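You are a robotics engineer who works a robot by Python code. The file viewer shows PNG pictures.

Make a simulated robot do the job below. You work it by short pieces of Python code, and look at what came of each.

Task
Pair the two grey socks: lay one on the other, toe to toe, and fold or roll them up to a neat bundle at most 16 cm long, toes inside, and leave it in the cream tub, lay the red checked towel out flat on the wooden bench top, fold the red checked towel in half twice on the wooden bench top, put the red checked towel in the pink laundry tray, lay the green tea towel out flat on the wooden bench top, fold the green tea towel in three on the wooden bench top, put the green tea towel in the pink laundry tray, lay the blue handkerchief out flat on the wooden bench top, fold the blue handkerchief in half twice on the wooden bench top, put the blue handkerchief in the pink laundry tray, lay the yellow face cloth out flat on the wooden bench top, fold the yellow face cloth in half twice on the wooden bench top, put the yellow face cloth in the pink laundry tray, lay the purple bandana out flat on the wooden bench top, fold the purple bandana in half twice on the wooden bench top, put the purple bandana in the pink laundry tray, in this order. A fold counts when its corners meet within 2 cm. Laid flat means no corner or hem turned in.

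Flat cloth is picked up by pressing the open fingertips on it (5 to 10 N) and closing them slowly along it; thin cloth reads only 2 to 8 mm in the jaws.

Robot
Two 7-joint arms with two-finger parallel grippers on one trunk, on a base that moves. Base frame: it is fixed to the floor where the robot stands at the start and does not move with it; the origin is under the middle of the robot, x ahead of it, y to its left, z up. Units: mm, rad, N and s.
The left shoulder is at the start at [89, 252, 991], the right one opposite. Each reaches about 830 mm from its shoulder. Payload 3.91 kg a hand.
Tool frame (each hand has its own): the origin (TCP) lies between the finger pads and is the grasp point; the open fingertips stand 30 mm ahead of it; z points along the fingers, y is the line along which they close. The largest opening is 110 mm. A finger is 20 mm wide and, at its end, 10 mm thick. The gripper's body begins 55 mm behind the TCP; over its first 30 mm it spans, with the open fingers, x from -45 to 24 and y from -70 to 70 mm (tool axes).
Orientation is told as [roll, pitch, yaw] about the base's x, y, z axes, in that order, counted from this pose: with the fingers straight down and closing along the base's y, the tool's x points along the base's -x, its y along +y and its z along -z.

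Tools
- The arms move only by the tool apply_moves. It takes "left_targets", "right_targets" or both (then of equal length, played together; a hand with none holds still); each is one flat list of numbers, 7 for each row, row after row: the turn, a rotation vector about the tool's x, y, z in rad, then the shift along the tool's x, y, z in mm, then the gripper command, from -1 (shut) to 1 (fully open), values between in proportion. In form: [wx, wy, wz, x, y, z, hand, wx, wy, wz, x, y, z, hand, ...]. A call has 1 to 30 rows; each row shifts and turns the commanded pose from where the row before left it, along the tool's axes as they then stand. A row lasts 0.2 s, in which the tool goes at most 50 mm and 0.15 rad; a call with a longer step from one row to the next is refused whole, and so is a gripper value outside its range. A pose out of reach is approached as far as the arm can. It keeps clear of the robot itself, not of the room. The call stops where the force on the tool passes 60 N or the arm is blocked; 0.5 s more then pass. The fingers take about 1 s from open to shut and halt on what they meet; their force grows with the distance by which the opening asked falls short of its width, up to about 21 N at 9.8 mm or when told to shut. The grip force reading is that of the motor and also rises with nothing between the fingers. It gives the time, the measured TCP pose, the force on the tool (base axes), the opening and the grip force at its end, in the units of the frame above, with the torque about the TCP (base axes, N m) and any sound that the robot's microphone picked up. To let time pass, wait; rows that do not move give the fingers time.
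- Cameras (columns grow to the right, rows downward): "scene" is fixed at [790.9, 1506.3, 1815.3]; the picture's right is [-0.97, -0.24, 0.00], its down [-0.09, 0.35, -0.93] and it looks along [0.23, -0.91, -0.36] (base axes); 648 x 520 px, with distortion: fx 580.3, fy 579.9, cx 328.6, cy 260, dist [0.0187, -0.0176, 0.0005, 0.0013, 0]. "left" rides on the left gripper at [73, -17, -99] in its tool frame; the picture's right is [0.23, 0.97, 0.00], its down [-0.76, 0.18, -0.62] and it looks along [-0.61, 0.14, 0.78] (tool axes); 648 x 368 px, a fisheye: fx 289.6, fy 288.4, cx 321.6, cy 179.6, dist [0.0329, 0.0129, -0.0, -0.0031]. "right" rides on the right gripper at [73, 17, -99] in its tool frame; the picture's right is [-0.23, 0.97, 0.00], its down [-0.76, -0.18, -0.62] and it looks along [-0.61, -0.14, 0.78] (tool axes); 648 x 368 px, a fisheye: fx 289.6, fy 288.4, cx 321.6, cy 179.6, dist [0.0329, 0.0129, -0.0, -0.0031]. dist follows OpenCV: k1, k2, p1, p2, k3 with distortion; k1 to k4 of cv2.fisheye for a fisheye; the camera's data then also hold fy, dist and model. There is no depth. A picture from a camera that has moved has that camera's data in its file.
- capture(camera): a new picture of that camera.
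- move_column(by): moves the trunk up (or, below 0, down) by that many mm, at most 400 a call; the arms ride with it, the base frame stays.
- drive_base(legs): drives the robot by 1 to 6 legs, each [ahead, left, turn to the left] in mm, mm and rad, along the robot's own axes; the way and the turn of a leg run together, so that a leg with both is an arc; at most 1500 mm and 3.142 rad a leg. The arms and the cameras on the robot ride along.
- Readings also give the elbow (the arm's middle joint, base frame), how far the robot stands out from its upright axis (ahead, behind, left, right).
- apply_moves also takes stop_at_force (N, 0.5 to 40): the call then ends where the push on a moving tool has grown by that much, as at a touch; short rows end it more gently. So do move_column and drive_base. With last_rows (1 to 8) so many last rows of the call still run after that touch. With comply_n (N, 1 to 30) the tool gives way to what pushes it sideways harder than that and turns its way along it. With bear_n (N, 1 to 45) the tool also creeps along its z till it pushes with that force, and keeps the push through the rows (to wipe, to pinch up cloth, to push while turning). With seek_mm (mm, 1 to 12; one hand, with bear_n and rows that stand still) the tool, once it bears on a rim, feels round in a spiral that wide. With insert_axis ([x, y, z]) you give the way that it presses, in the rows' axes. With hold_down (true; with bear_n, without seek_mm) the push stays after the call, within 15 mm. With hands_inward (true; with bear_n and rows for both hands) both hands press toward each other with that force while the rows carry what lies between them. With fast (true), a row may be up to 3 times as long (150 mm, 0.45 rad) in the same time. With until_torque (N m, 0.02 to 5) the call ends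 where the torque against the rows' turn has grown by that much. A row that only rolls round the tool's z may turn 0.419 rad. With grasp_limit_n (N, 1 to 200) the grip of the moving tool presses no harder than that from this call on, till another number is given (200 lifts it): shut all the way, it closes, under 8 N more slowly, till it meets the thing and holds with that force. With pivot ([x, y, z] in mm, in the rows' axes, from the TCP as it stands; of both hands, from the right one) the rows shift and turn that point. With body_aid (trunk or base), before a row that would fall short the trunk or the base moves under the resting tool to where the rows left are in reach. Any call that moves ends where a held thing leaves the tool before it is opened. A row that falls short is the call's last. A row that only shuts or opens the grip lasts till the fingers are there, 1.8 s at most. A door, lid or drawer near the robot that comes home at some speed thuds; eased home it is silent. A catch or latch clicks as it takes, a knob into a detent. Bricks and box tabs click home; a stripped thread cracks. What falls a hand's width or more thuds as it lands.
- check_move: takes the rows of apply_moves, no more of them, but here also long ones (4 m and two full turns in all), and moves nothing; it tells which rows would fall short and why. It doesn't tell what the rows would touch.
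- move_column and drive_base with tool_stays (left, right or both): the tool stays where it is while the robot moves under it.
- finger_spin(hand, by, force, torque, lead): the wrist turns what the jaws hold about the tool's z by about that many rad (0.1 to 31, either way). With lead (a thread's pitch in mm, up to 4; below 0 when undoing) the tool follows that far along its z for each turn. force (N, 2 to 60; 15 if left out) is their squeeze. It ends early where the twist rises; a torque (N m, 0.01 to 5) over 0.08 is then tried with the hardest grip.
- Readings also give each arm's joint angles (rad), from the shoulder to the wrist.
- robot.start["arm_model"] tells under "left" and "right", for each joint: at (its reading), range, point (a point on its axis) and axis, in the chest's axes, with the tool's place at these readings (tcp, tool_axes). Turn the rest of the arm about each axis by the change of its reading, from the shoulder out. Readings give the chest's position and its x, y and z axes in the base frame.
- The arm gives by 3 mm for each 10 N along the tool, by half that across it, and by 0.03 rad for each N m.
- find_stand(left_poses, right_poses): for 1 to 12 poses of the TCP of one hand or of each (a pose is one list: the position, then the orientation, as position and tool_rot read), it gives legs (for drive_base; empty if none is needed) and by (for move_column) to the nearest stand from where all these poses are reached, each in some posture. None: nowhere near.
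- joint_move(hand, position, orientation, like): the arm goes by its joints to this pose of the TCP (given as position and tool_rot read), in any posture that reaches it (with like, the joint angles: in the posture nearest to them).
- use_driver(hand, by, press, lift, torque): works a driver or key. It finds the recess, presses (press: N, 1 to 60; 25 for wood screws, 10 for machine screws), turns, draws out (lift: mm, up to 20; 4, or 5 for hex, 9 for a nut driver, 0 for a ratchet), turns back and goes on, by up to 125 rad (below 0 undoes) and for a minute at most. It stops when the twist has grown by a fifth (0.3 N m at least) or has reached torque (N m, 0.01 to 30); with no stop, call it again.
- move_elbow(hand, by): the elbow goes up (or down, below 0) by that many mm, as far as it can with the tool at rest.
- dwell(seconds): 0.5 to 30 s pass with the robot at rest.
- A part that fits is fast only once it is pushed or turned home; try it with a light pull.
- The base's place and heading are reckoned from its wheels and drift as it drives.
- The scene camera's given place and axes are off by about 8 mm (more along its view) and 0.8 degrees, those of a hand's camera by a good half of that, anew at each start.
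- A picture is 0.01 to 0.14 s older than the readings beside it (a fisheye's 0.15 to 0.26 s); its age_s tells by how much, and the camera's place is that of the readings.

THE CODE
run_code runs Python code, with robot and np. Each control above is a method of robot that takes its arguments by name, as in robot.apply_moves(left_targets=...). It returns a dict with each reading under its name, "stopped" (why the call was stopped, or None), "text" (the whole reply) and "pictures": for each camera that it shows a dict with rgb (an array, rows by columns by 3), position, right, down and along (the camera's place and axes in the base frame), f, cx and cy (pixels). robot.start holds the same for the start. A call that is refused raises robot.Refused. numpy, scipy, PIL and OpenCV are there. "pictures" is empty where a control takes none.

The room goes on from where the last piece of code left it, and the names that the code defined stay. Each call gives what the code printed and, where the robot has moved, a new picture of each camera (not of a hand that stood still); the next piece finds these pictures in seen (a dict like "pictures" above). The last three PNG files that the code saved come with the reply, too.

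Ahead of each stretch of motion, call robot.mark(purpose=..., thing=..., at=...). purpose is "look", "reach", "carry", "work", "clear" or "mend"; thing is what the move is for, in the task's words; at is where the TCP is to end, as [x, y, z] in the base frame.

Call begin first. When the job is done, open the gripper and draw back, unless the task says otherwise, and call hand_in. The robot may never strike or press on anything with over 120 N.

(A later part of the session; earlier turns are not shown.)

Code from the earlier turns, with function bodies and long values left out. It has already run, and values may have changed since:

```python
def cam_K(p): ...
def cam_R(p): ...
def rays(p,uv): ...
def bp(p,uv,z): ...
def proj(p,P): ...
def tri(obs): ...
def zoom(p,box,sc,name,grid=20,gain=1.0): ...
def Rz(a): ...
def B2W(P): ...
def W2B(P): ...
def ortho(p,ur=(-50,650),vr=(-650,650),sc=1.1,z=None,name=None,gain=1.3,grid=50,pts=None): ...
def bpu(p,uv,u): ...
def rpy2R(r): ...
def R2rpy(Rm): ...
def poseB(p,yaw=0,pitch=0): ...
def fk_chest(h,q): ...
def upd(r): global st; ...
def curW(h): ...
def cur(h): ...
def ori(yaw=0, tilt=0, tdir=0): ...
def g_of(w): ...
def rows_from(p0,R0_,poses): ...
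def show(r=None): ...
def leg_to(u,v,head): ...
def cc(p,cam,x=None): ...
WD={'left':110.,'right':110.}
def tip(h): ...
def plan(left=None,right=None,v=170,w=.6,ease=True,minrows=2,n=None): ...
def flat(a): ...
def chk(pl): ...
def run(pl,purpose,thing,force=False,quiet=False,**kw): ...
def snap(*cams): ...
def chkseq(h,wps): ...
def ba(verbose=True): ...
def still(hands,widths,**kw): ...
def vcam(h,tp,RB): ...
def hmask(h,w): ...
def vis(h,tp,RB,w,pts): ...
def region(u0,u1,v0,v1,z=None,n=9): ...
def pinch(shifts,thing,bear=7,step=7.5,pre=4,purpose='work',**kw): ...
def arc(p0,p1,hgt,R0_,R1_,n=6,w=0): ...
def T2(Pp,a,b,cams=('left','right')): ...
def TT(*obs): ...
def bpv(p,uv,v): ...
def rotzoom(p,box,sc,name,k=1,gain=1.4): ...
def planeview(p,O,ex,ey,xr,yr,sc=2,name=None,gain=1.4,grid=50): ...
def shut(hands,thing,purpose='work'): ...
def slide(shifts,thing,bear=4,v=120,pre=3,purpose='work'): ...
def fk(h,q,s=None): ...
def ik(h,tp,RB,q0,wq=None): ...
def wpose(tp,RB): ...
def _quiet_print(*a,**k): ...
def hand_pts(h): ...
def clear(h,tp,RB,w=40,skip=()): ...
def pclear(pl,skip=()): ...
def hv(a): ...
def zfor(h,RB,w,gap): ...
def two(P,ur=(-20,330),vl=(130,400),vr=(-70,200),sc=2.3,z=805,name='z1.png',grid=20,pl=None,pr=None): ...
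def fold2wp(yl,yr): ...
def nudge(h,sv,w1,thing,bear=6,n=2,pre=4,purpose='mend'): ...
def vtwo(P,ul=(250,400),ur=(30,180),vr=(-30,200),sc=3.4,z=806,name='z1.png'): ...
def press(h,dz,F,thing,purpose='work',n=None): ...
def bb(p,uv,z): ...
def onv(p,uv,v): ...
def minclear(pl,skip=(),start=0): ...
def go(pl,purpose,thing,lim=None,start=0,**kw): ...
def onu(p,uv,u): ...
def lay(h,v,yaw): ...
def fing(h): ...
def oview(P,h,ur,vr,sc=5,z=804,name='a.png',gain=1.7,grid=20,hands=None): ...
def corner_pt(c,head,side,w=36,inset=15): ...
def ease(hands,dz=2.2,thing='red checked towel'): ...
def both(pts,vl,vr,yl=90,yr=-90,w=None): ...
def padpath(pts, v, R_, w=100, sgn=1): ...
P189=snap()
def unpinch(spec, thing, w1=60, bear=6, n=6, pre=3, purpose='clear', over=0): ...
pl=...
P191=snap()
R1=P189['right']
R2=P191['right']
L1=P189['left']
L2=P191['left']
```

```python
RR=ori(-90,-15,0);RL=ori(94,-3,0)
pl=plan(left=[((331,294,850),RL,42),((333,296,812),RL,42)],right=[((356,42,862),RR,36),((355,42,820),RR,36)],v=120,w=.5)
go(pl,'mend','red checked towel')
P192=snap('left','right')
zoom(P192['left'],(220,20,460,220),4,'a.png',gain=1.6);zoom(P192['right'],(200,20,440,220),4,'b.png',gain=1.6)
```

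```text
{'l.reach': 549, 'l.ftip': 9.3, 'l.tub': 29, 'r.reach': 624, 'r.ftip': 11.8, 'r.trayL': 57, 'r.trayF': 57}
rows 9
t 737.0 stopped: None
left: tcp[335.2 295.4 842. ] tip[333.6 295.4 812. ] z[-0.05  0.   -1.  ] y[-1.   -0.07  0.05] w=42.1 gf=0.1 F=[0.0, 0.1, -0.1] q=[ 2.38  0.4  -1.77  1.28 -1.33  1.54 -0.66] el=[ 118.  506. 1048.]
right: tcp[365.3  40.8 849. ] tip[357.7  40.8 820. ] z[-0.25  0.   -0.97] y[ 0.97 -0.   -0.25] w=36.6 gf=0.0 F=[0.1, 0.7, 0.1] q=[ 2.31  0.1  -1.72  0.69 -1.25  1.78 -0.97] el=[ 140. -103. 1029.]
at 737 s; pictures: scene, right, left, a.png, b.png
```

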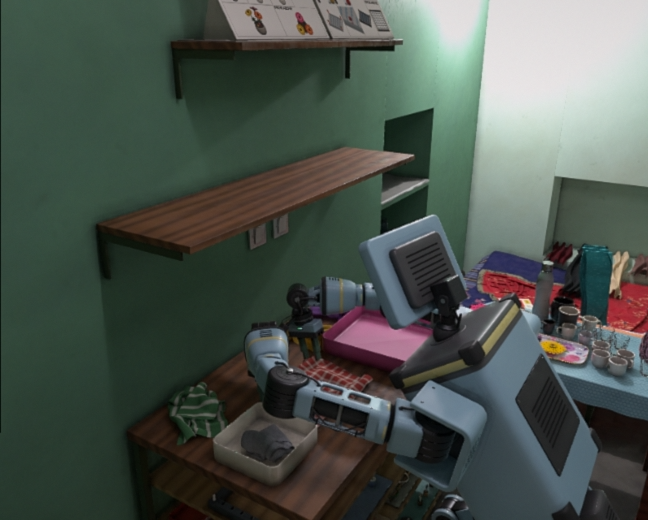

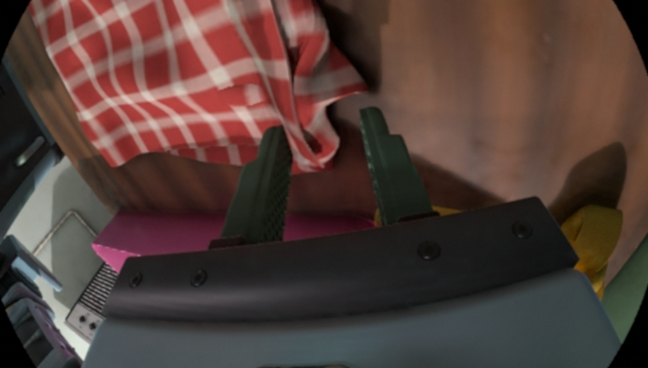

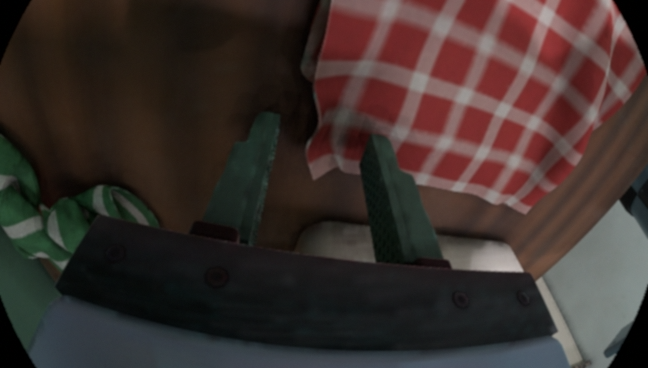

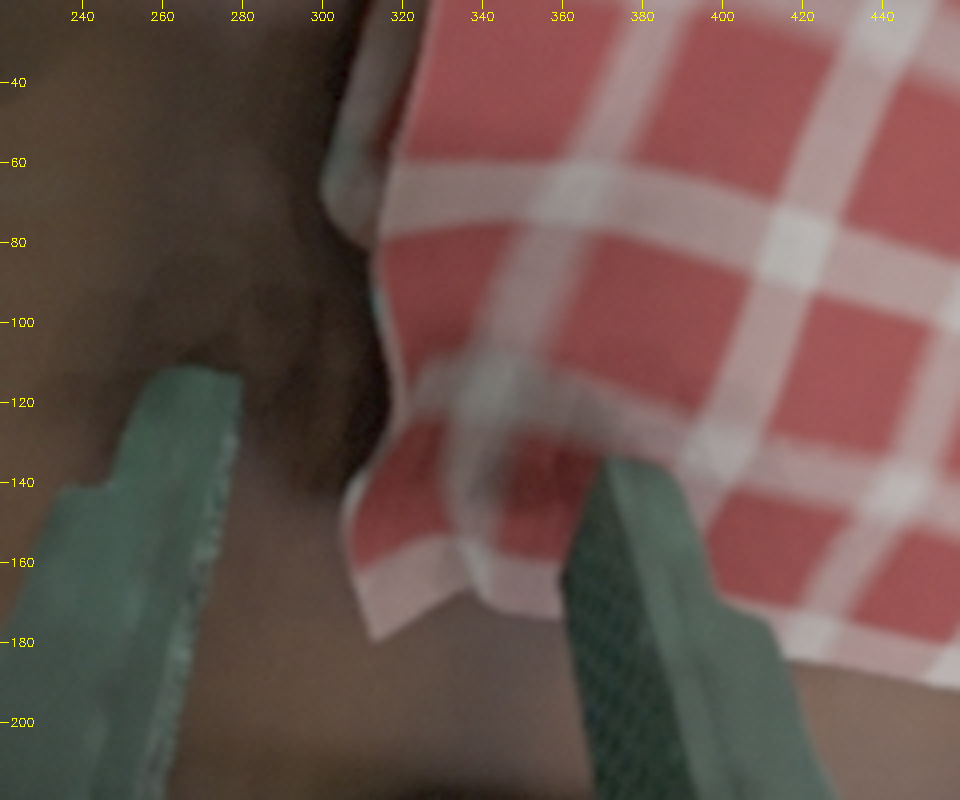

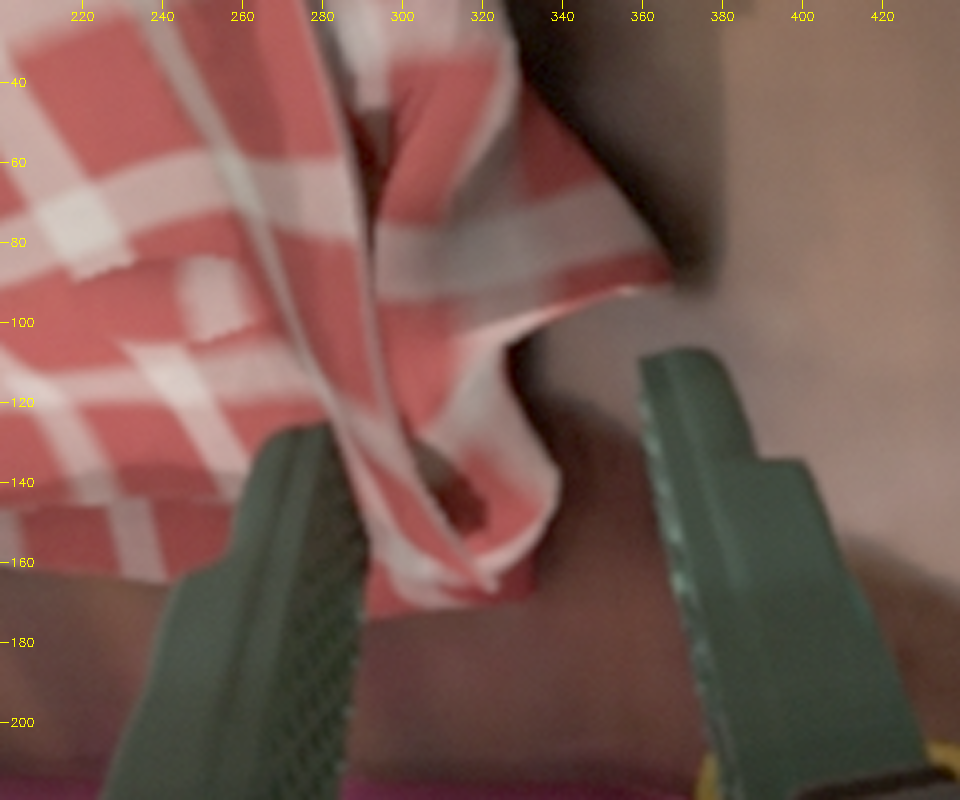

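```python
def closeon(spec,thing,purpose='reach',n=5,pre=None):
    # spec: hand -> (total tip shift in bench frame); jaws go from the present opening to shut on the way
    a={}
    for h,sv in spec.items():
        R_=cur(h)[1];w0=WD[h];d=R_.T@np.array(sv,float)/n
        p=[[0,0,0,*(R_.T@np.array(pre.get(h,(0,0,0)),float)),g_of(w0)]] if pre else []
        a[h+'_targets']=flat(p+[[0,0,0,*d,g_of(max(6,w0*(1-(i+1)/n)))] for i in range(n)]+[[0]*6+[-1]]*2);WD[h]=0.
    h=next(iter(spec));robot.mark(purpose=purpose,thing=thing,at=flat(B2W(cur(h)[0]+np.array(spec[h]))))
    upd(robot.apply_moves(**a));show()
closeon({'left':(-19,-1,2),'right':(-16,0,7)},'red checked towel',purpose='mend',pre={'left':(5,0,-6)})
P193=snap('left','right')
zoom(P193['left'],(220,20,460,220),4,'a.png',gain=1.6);zoom(P193['right'],(200,20,440,220),4,'b.png',gain=1.6)
```

```text
t 739.2 stopped: None
left: tcp[321.6 294.1 839.8] tip[320.1 294.1 809.8] z[-0.05  0.   -1.  ] y[-1.   -0.07  0.05] w=1.8 gf=21.3 F=[0.1, 0.3, 0.4] q=[ 2.39  0.43 -1.77  1.36 -1.34  1.52 -0.6 ] el=[ 116.  516. 1048.]
right: tcp[349.1  41.3 854.7] tip[341.5  41.3 825.7] z[-0.25  0.   -0.97] y[ 0.97 -0.   -0.25] w=3.0 gf=20.6 F=[0.0, -0.5, 0.4] q=[ 2.33  0.17 -1.7   0.85 -1.24  1.77 -0.87] el=[ 139. -128. 1034.]
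at 739 s; pictures: scene, right, left, a.png, b.png
```

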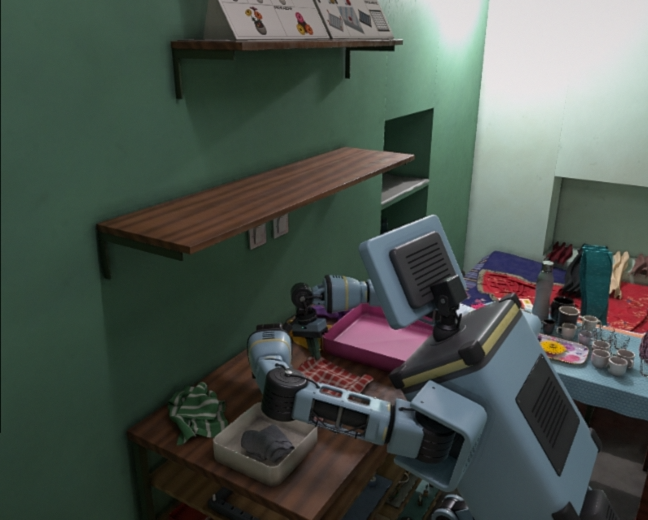

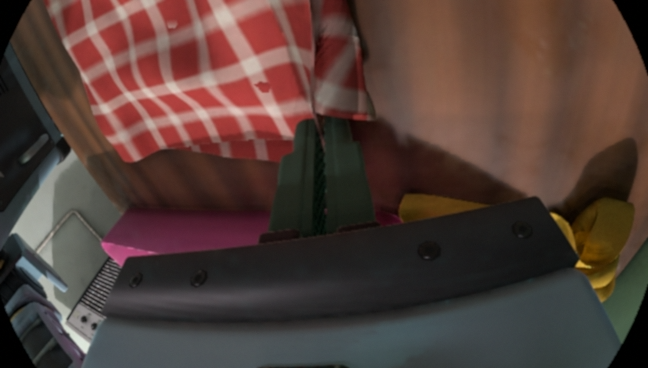

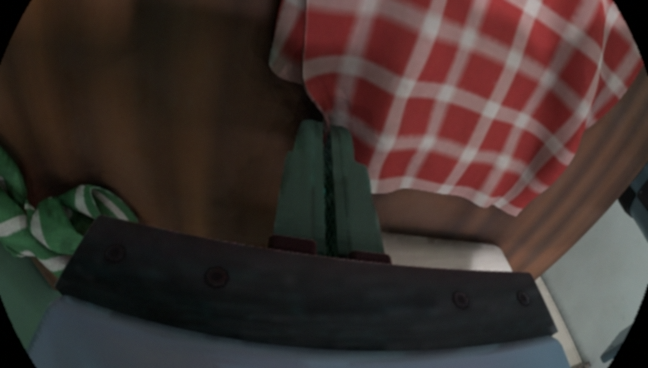

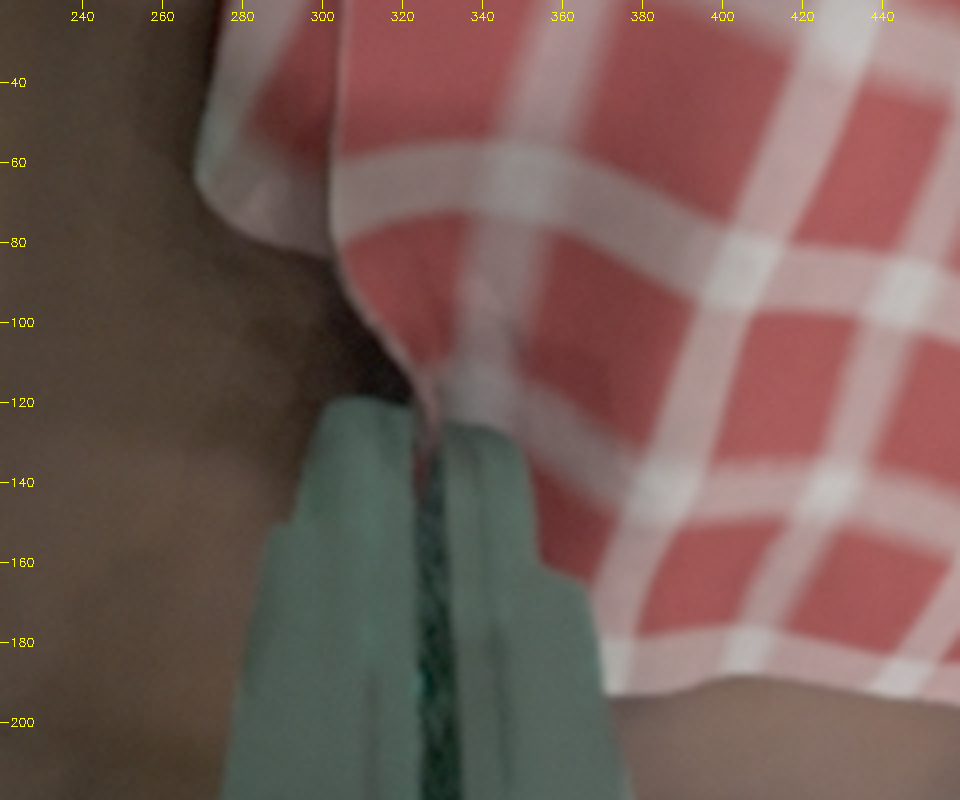

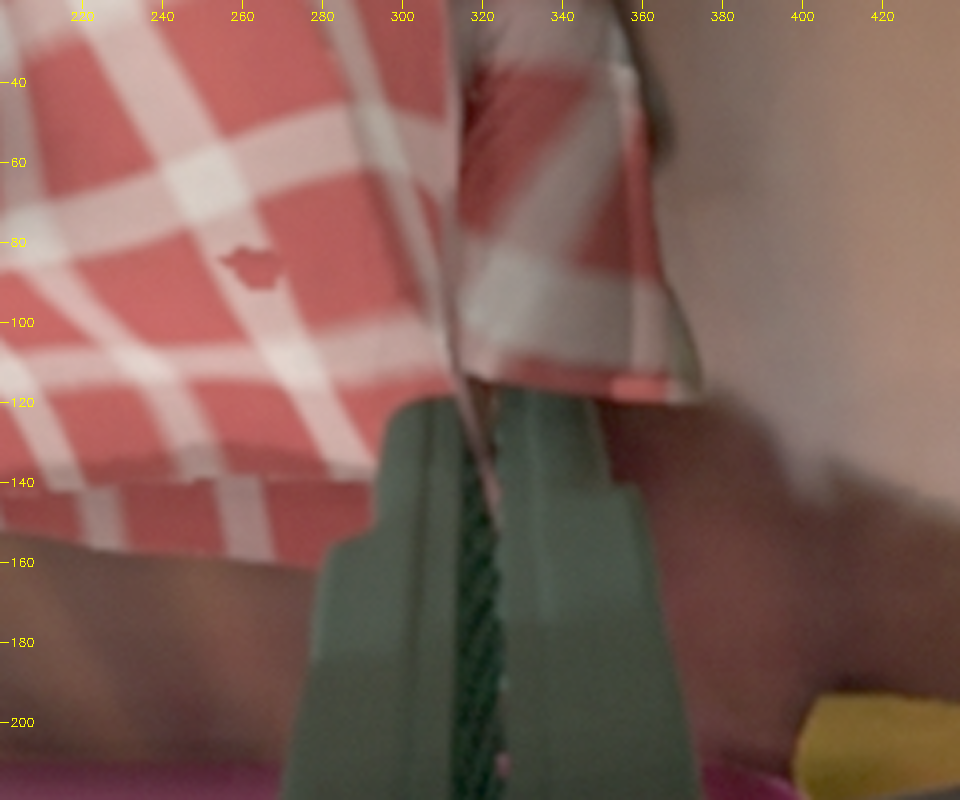

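```python
pl=plan(left=[((300,298,880),ori(90,0,0),None)],right=[((305,44,890),ori(-90,-5,0),None)],v=100,w=.5)
go(pl,'mend','red checked towel')
P194=snap('left','right')
zoom(P194['left'],(220,0,460,200),4,'a.png',gain=1.6);zoom(P194['right'],(200,0,440,200),4,'b.png',gain=1.6)
```

```text
{'l.reach': 530, 'l.ftip': 12.9, 'l.tub': 31, 'r.reach': 601, 'r.ftip': 26.5}
rows 6
t 741.3 stopped: None
left: tcp[300.3 296.5 909.2] tip[300.2 296.5 879.2] z[-0.  0. -1.] y[-1. -0.  0.] w=1.8 gf=21.4 F=[0.9, 0.3, -0.7] q=[ 2.52  0.49 -1.73  1.47 -1.29  1.6  -0.61] el=[ 103.  530. 1082.]
right: tcp[308.1  46.3 921.8] tip[305.4  46.3 891.9] z[-0.09  0.   -1.  ] y[ 1.   -0.   -0.09] w=3.0 gf=21.2 F=[1.0, 0.3, -0.3] q=[ 2.49  0.34 -1.69  1.28 -1.23  1.69 -0.63] el=[ 122. -183. 1083.]
at 741 s; pictures: scene, right, left, a.png, b.png
```

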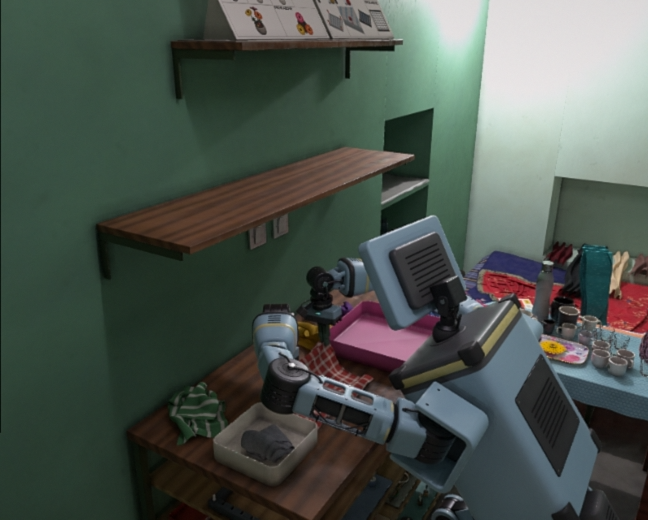

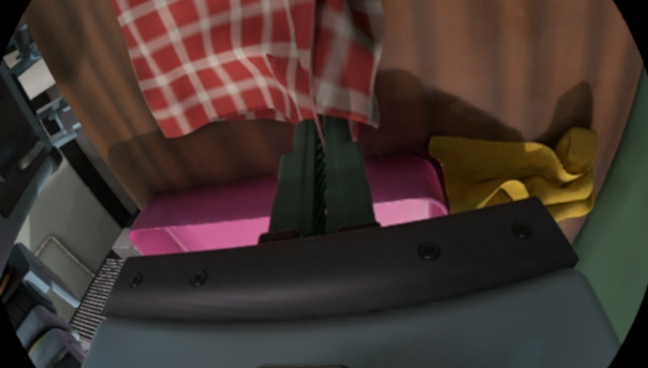

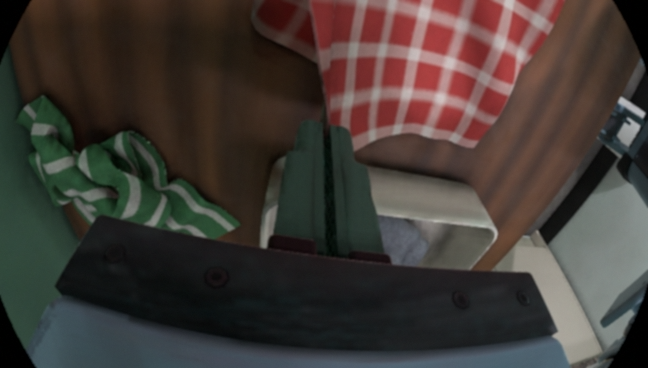

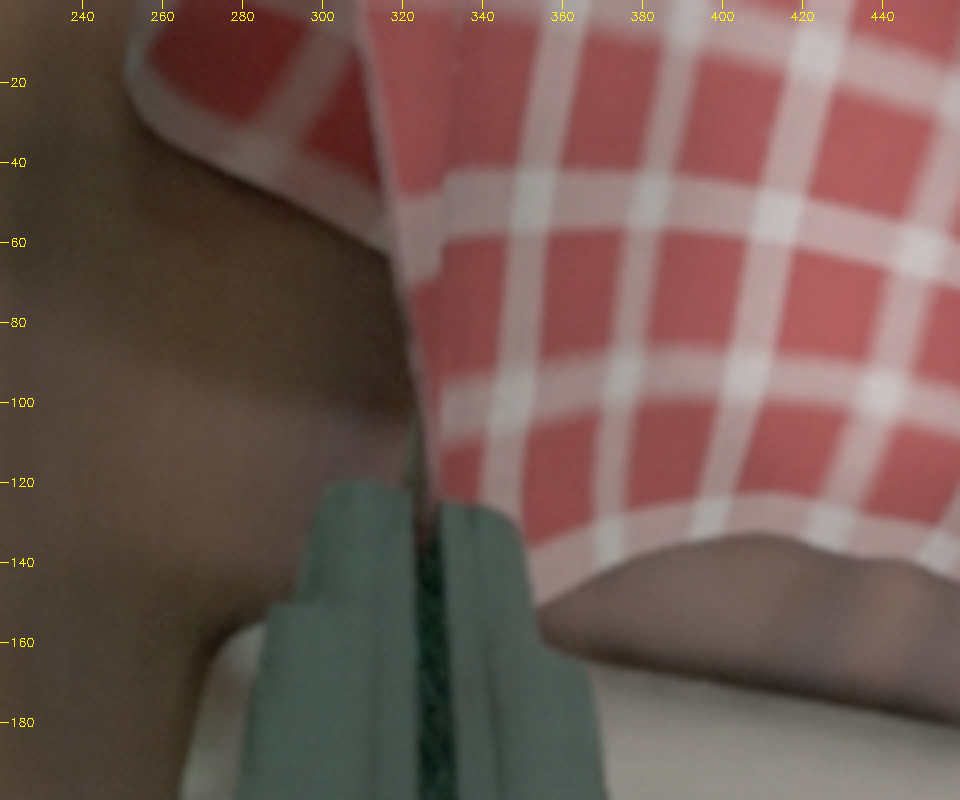

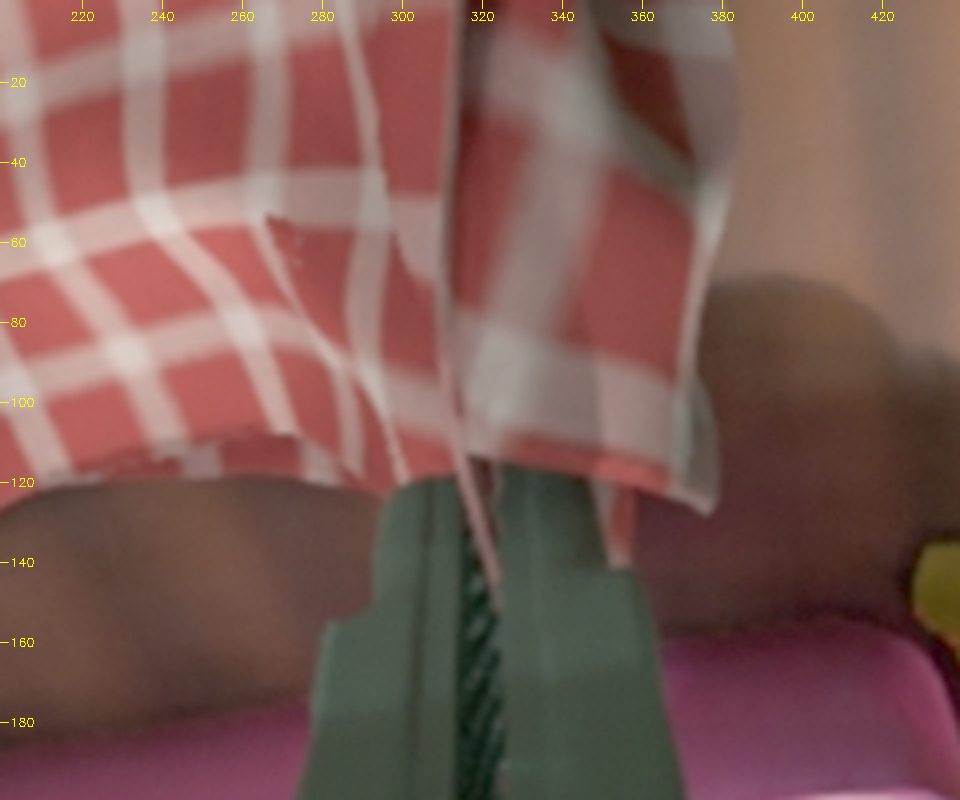

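```python
pl=plan(left=[((312,298,840),None,None),((312,298,838),None,None),((312,298,838),None,None)],right=[((325,43,828),ori(-90,-8,0),None),((325,43,824),None,14),((324,43,829),None,14)],v=90,w=.5)
go(pl,'mend','red checked towel')
P195=snap('right')
zoom(P195['right'],(200,0,440,200),4,'b.png',gain=1.6)
```

```text
{'l.reach': 517, 'l.ftip': 37.0, 'l.tub': 41, 'r.reach': 566, 'r.ftip': 20.8}
rows 7
t 743.0 stopped: None
left: tcp[311.1 300.1 868.4] tip[311.  300.1 838.4] z[-0.  0. -1.] y[-1. -0.  0.] w=1.8 gf=21.0 F=[0.3, 0.3, -1.1] q=[ 2.45  0.48 -1.75  1.45 -1.34  1.54 -0.63] el=[ 106.  527. 1062.]
right: tcp[328.2  41.6 856.9] tip[323.9  41.6 827.2] z[-0.14 -0.   -0.99] y[ 0.99  0.   -0.14] w=13.9 gf=0.1 F=[-0.3, -0.3, -0.9] q=[ 2.38  0.3  -1.72  1.17 -1.27  1.65 -0.71] el=[ 130. -170. 1048.]
at 743 s; pictures: scene, right, left, b.png
```

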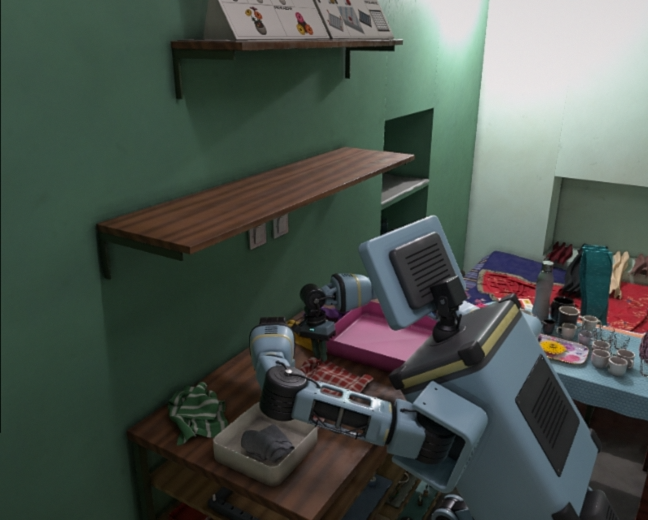

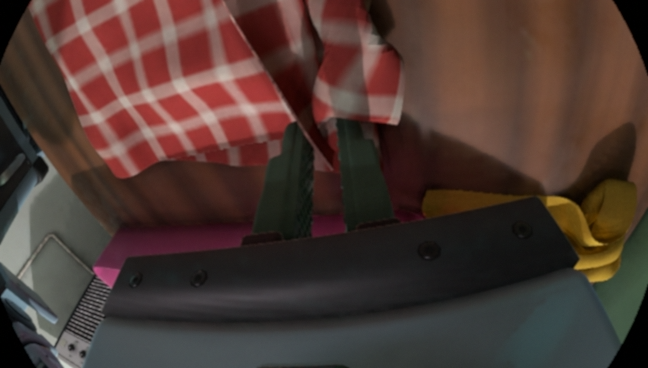

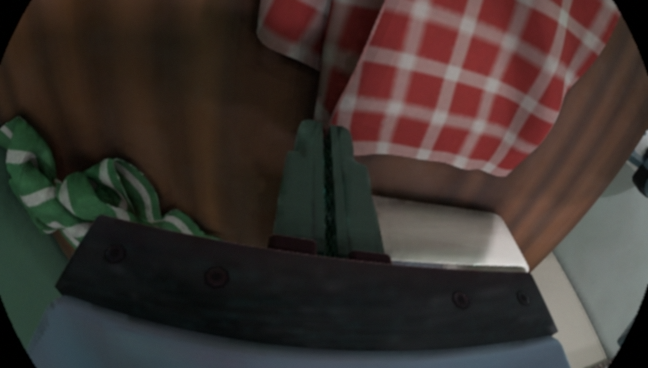

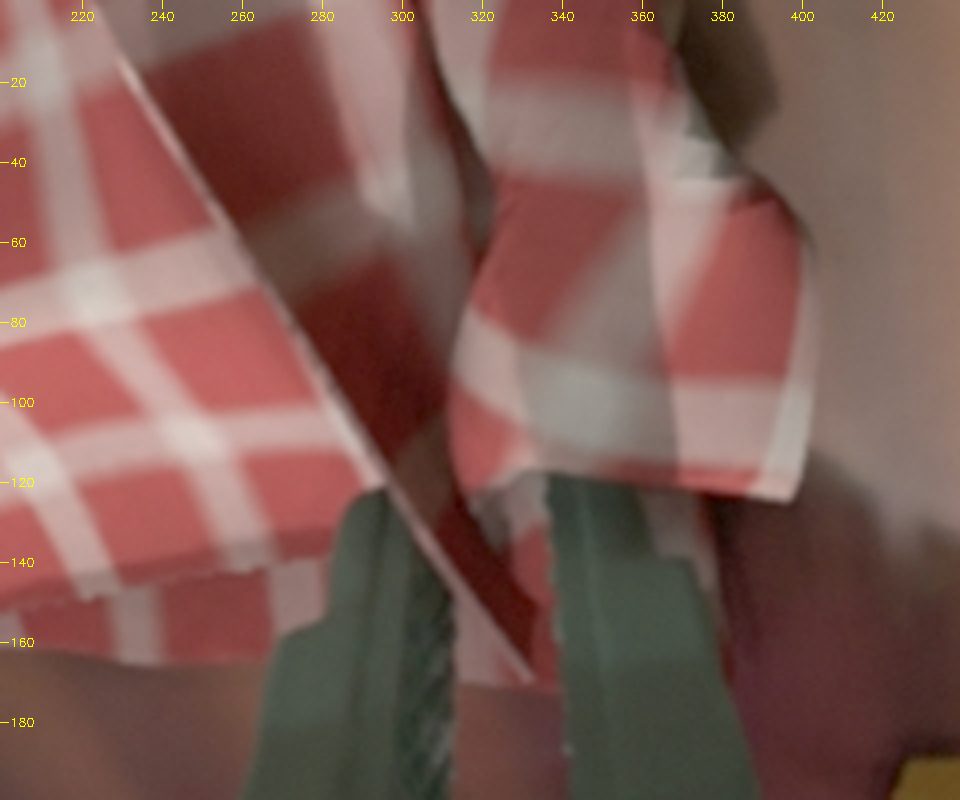

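```python
closeon({'right':(-3,-2,1)},'red checked towel',purpose='mend',n=2,pre={'right':(-1,-1,5)})
P196=snap('right')
zoom(P196['right'],(200,0,440,200),4,'b.png',gain=1.6)
```

```text
t 744.6 stopped: None
left: tcp[311.2 300.1 868.6] tip[311.1 300.2 838.6] z[-0.  0. -1.] y[-1. -0.  0.] w=1.8 gf=20.6 F=[-0.3, -0.4, 0.8] q=[ 2.45  0.48 -1.75  1.45 -1.34  1.54 -0.63] el=[ 106.  527. 1062.]
right: tcp[323.2  38.2 863.2] tip[318.9  38.2 833.5] z[-0.14 -0.   -0.99] y[ 0.99  0.   -0.14] w=2.8 gf=19.7 F=[0.6, -0.7, -0.6] q=[ 2.39  0.32 -1.71  1.2  -1.27  1.65 -0.7 ] el=[ 132. -178. 1050.]
at 745 s; pictures: scene, right, b.png
```

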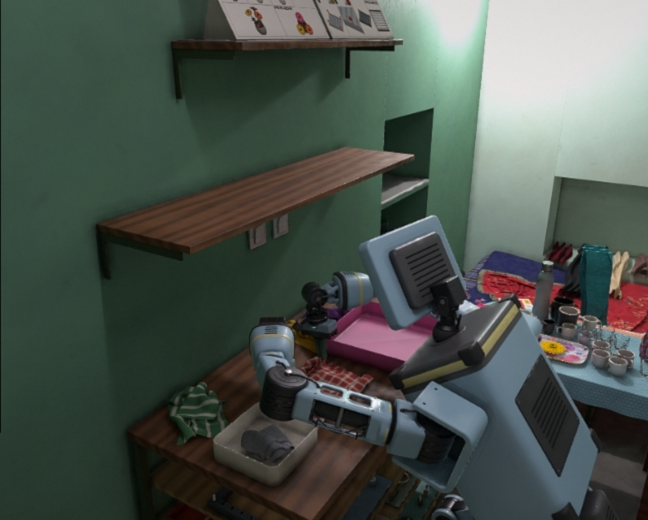

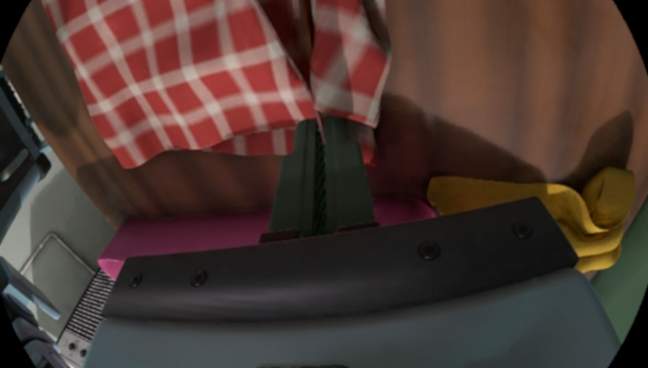

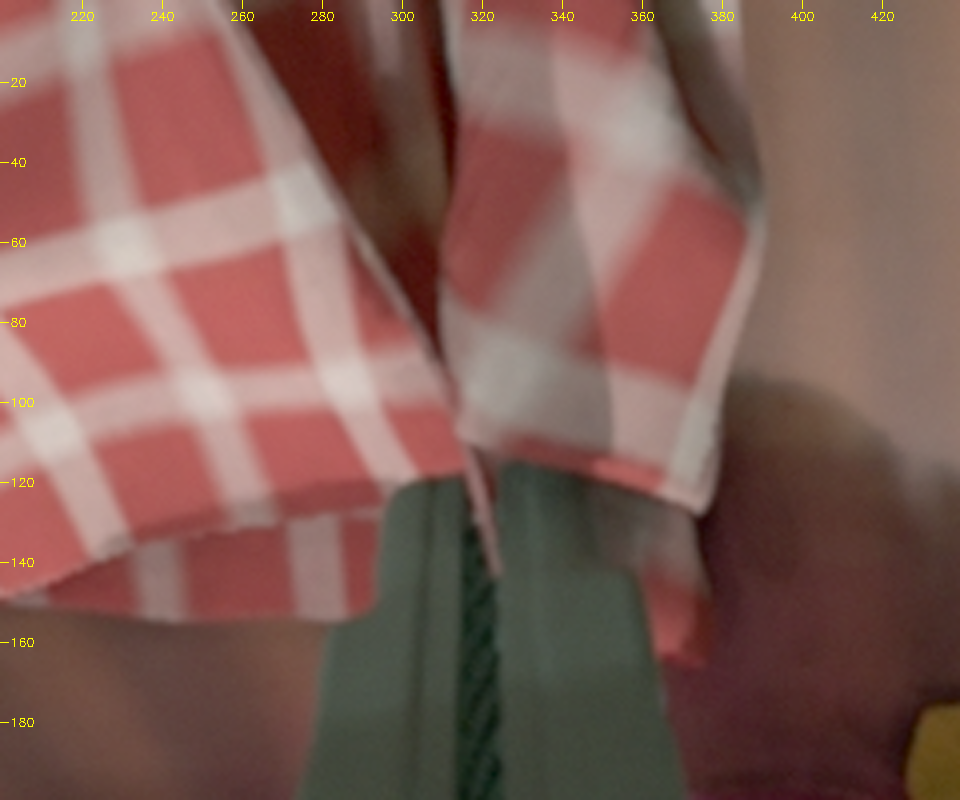

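```python
pl=plan(right=[((320,38,832),None,13),((320,28,831),None,13)],v=50,w=.5,ease=False)
go(pl,'mend','red checked towel',quiet=True)
P197=snap('right')
zoom(P197['right'],(200,0,440,200),4,'b.png',gain=1.6)
```

```text
{'r.reach': 561, 'r.ftip': 27.7, 'r.trayL': 55, 'r.trayF': 55}
at 745 s; pictures: scene, right, b.png
```

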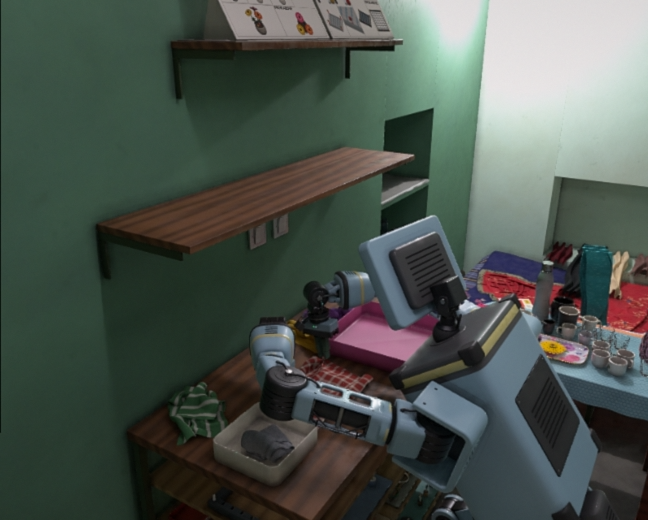

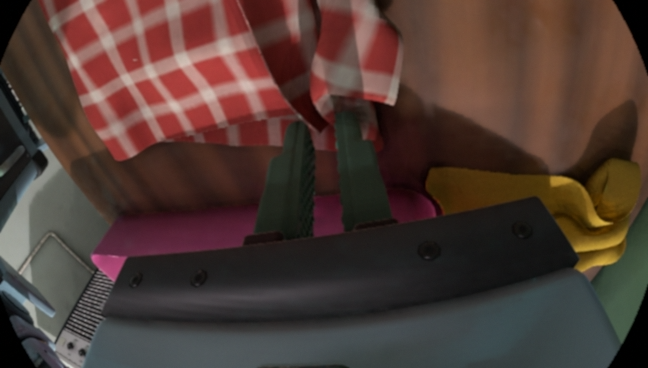

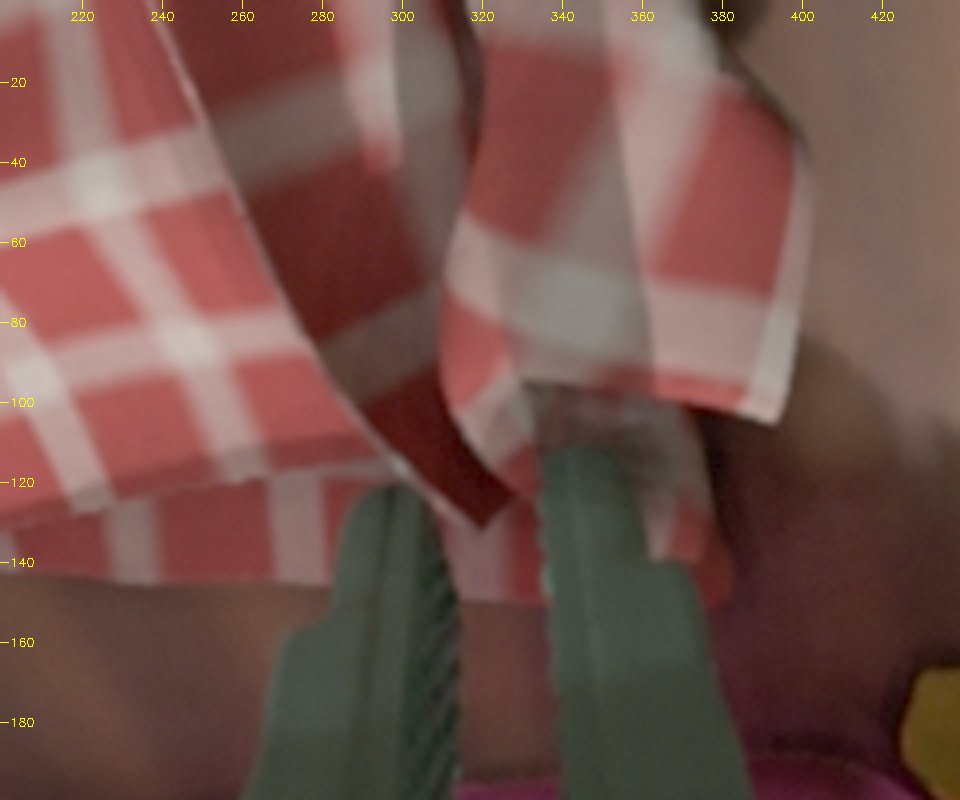

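```python
show()
A=P195['right'];B=P197['right']
for n,a,b in [('corner',(332,170),(320,131)),('stripe1',(288,110),(279,87)),('stripe2',(257,60),(248,36)),('pleat',(333,116),(330,95)),('pleat2',(312,95),(310,73)),('tip',(398,124),(393,105))]:
    print(n,TT((A,'right',a),(B,'right',b)))
```

```text
t 745.4 stopped: None
left: tcp[311.2 299.9 868.6] tip[311.  299.9 838.6] z[-0.  0. -1.] y[-1. -0.  0.] w=1.8 gf=21.1 F=[0.0, -0.1, 0.0] q=[ 2.45  0.48 -1.75  1.45 -1.34  1.54 -0.63] el=[ 106.  527. 1062.]
right: tcp[325.6  28.3 861.7] tip[321.4  28.3 832. ] z[-0.14  0.   -0.99] y[ 0.99  0.   -0.14] w=12.4 gf=0.1 F=[0.4, 1.0, -0.3] q=[ 2.39  0.34 -1.71  1.2  -1.27  1.65 -0.71] el=[ 127. -183. 1049.]
corner (array([335.,  59., 883.]), [2.6, 2.6])
stripe1 (array([304.,  55., 824.]), [3.0, 3.0])
stripe2 (array([295.,  84., 820.]), [2.8, 2.8])
pleat (array([320.,  32., 789.]), [1.7, 1.7])
pleat2 (array([310.,  48., 788.]), [1.3, 1.3])
tip (array([359.,  18., 786.]), [2.9, 2.9])
at 745 s; pictures: none, as the robot has not moved
```

```python
pl=plan(left=[((311,290,842),None,None)],right=[((314,36,838),None,18)],v=40,w=.5,ease=False)
go(pl,'mend','red checked towel',quiet=True)
P198=snap('right')
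zoom(P198['right'],(200,0,440,200),4,'b.png',gain=1.6)
```

```text
{'l.reach': 517, 'l.ftip': 39.3, 'l.tub': 44, 'r.reach': 557, 'r.ftip': 31.5}
at 746 s; pictures: scene, right, left, b.png
```

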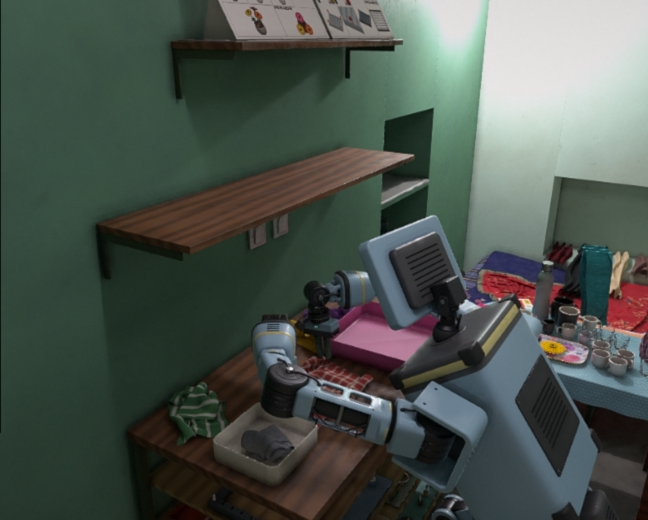

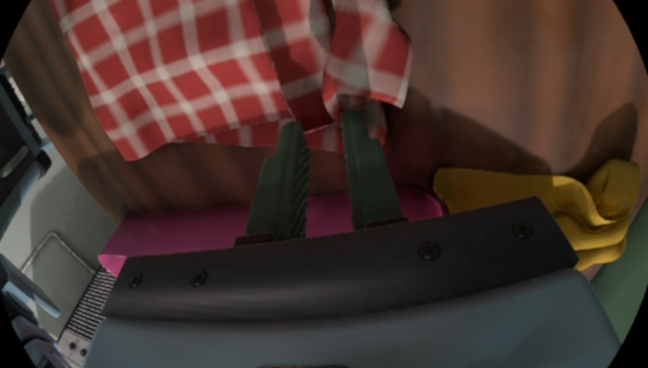

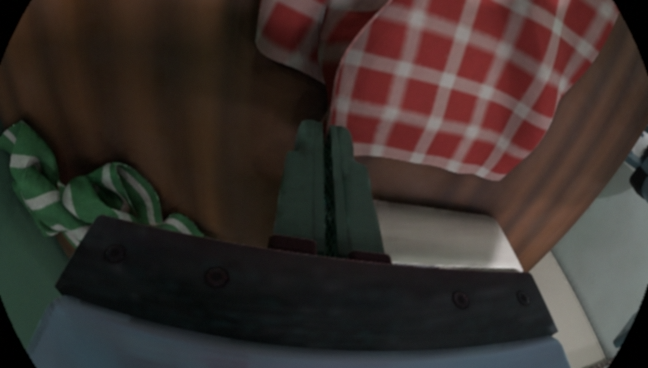

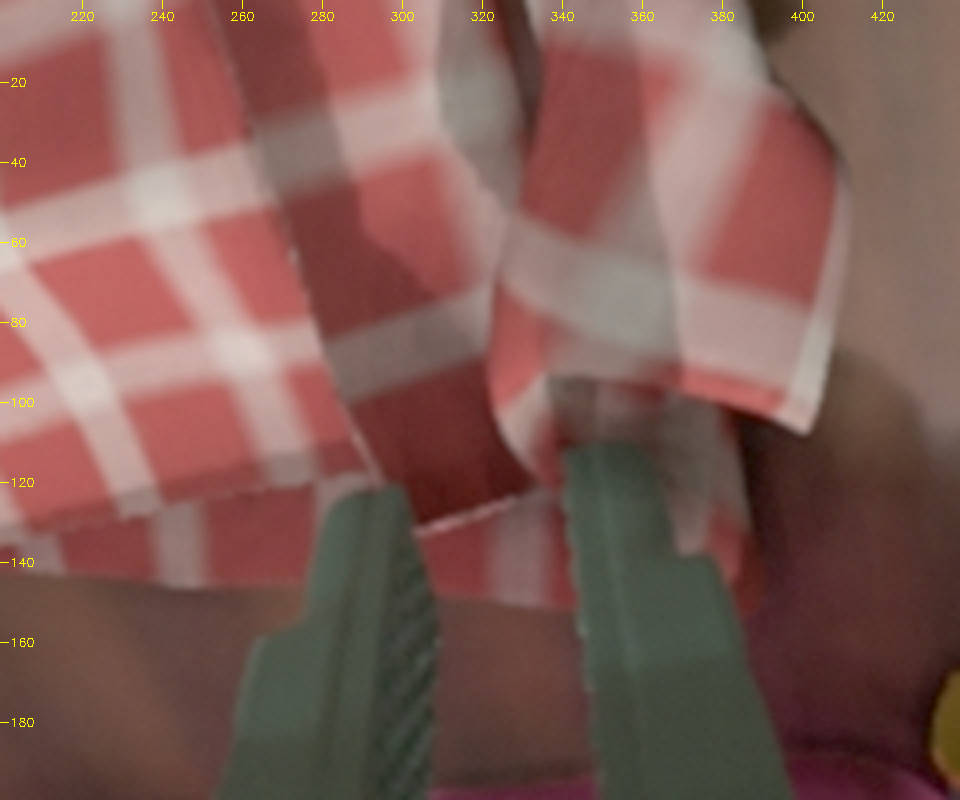

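```python
RR=ori(-90,22,0)
pl=plan(right=[((294,40,842),ori(-90,12,0),36),((297,41,822),RR,36)],v=60,w=.5)
go(pl,'mend','red checked towel',quiet=True);show()
P199=snap('right')
zoom(P199['right'],(200,0,440,200),4,'b.png',gain=1.6)
```

```text
{'r.reach': 546, 'r.ftip': 10.5, 'r.trayL': 44}
t 748.3 stopped: None
left: tcp[313.2 288.6 872.7] tip[313.1 288.6 842.7] z[-0.  0. -1.] y[-1. -0.  0.] w=1.8 gf=21.0 F=[-0.1, 0.2, 0.4] q=[ 2.46  0.46 -1.75  1.43 -1.33  1.54 -0.62] el=[ 109.  524. 1063.]
right: tcp[285.7  41.2 848.8] tip[296.9  41.2 821. ] z[ 0.37 -0.   -0.93] y[ 0.93 -0.    0.37] w=35.8 gf=0.0 F=[0.5, -0.3, -0.6] q=[ 2.49  0.52 -1.82  1.86 -1.74  1.32 -0.2 ] el=[ 103. -242. 1068.]
at 748 s; pictures: scene, right, b.png
```

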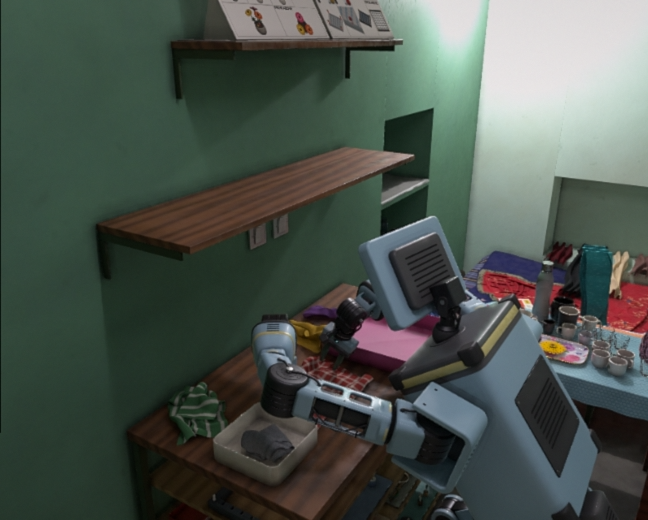

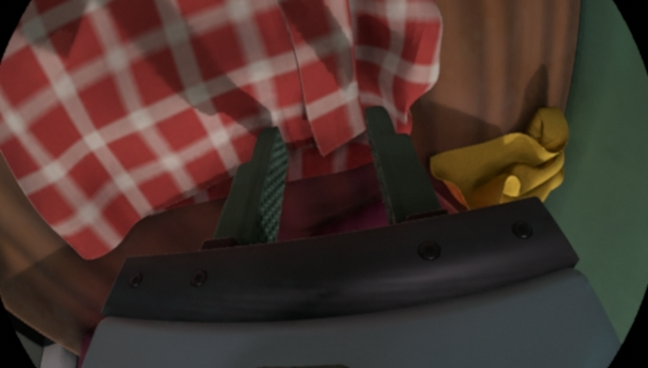

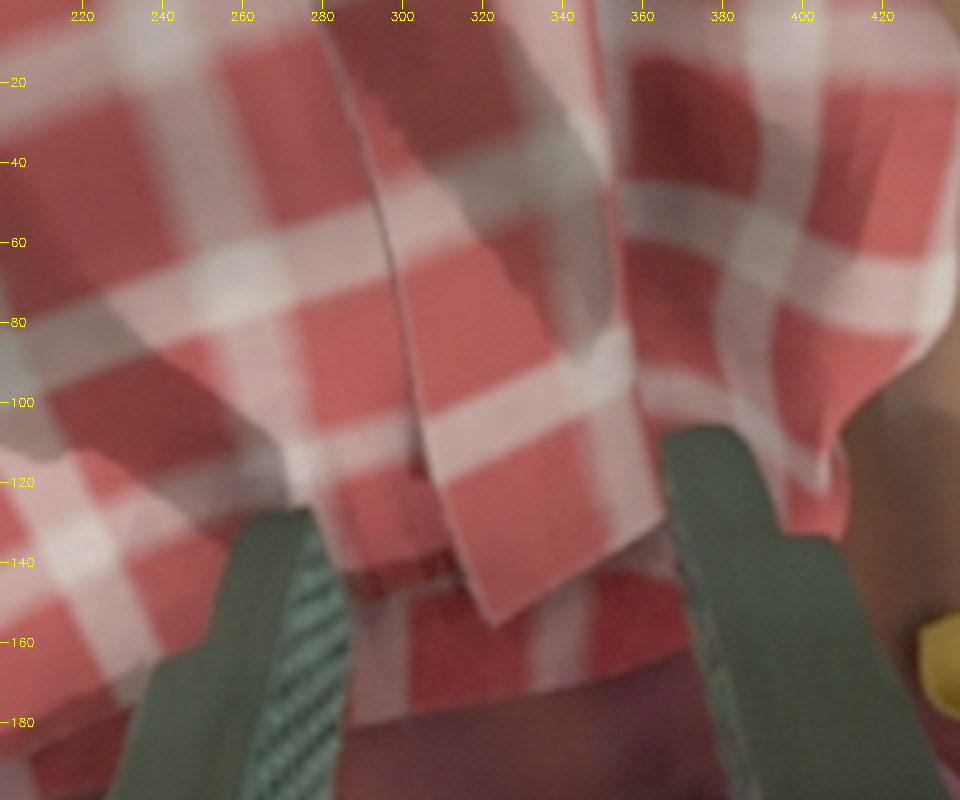

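```python
A=P198['right'];B=P199['right']
for n,a,b in [('stripe1',(281,92),(308,110)),('stripe2',(263,42),(296,58)),('x1',(320,80),(349,92)),('x2',(317,22),(343,42)),('corner',(298,134),(323,156))]:
    X,e=TT((A,'right',a),(B,'right',b));print(n,X,e,((X-tip('right'))@cur('right')[1]).round())
```

```text
stripe1 [292.  58. 824.] [0.1, 0.1] [17. -3. -5.]
stripe2 [292.  86. 828.] [1.1, 1.1] [45. -2. -8.]
x1 [314.  60. 824.] [0.5, 0.5] [19. 17.  4.]
x2 [318.  87. 820.] [3.0, 3.0] [46. 19.  9.]
corner [293.  30. 823.] [0.1, 0.1] [-11.  -3.  -3.]
at 748 s; pictures: none, as the robot has not moved
```

```python
zt=cur('right')[1][:,2]
closeon({'right':(9,0,7)},'red checked towel',purpose='mend',n=4,pre={'right':8*zt+np.array([-2,1,0])})
P200=snap('right')
zoom(P200['right'],(200,0,440,200),4,'b.png',gain=1.6)
```

```text
t 750.3 stopped: None
left: tcp[313.2 288.6 872.7] tip[313.1 288.6 842.7] z[-0.  0. -1.] y[-1. -0.  0.] w=1.8 gf=21.7 F=[-0.5, -0.4, -0.1] q=[ 2.46  0.46 -1.75  1.43 -1.33  1.54 -0.62] el=[ 109.  524. 1063.]
right: tcp[294.3  41.3 848.3] tip[305.4  41.3 820.4] z[ 0.37 -0.   -0.93] y[ 0.93 -0.    0.37] w=2.0 gf=17.8 F=[0.3, 0.1, 0.2] q=[ 2.48  0.51 -1.81  1.82 -1.74  1.31 -0.23] el=[ 105. -240. 1066.]
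at 750 s; pictures: scene, right, b.png
```

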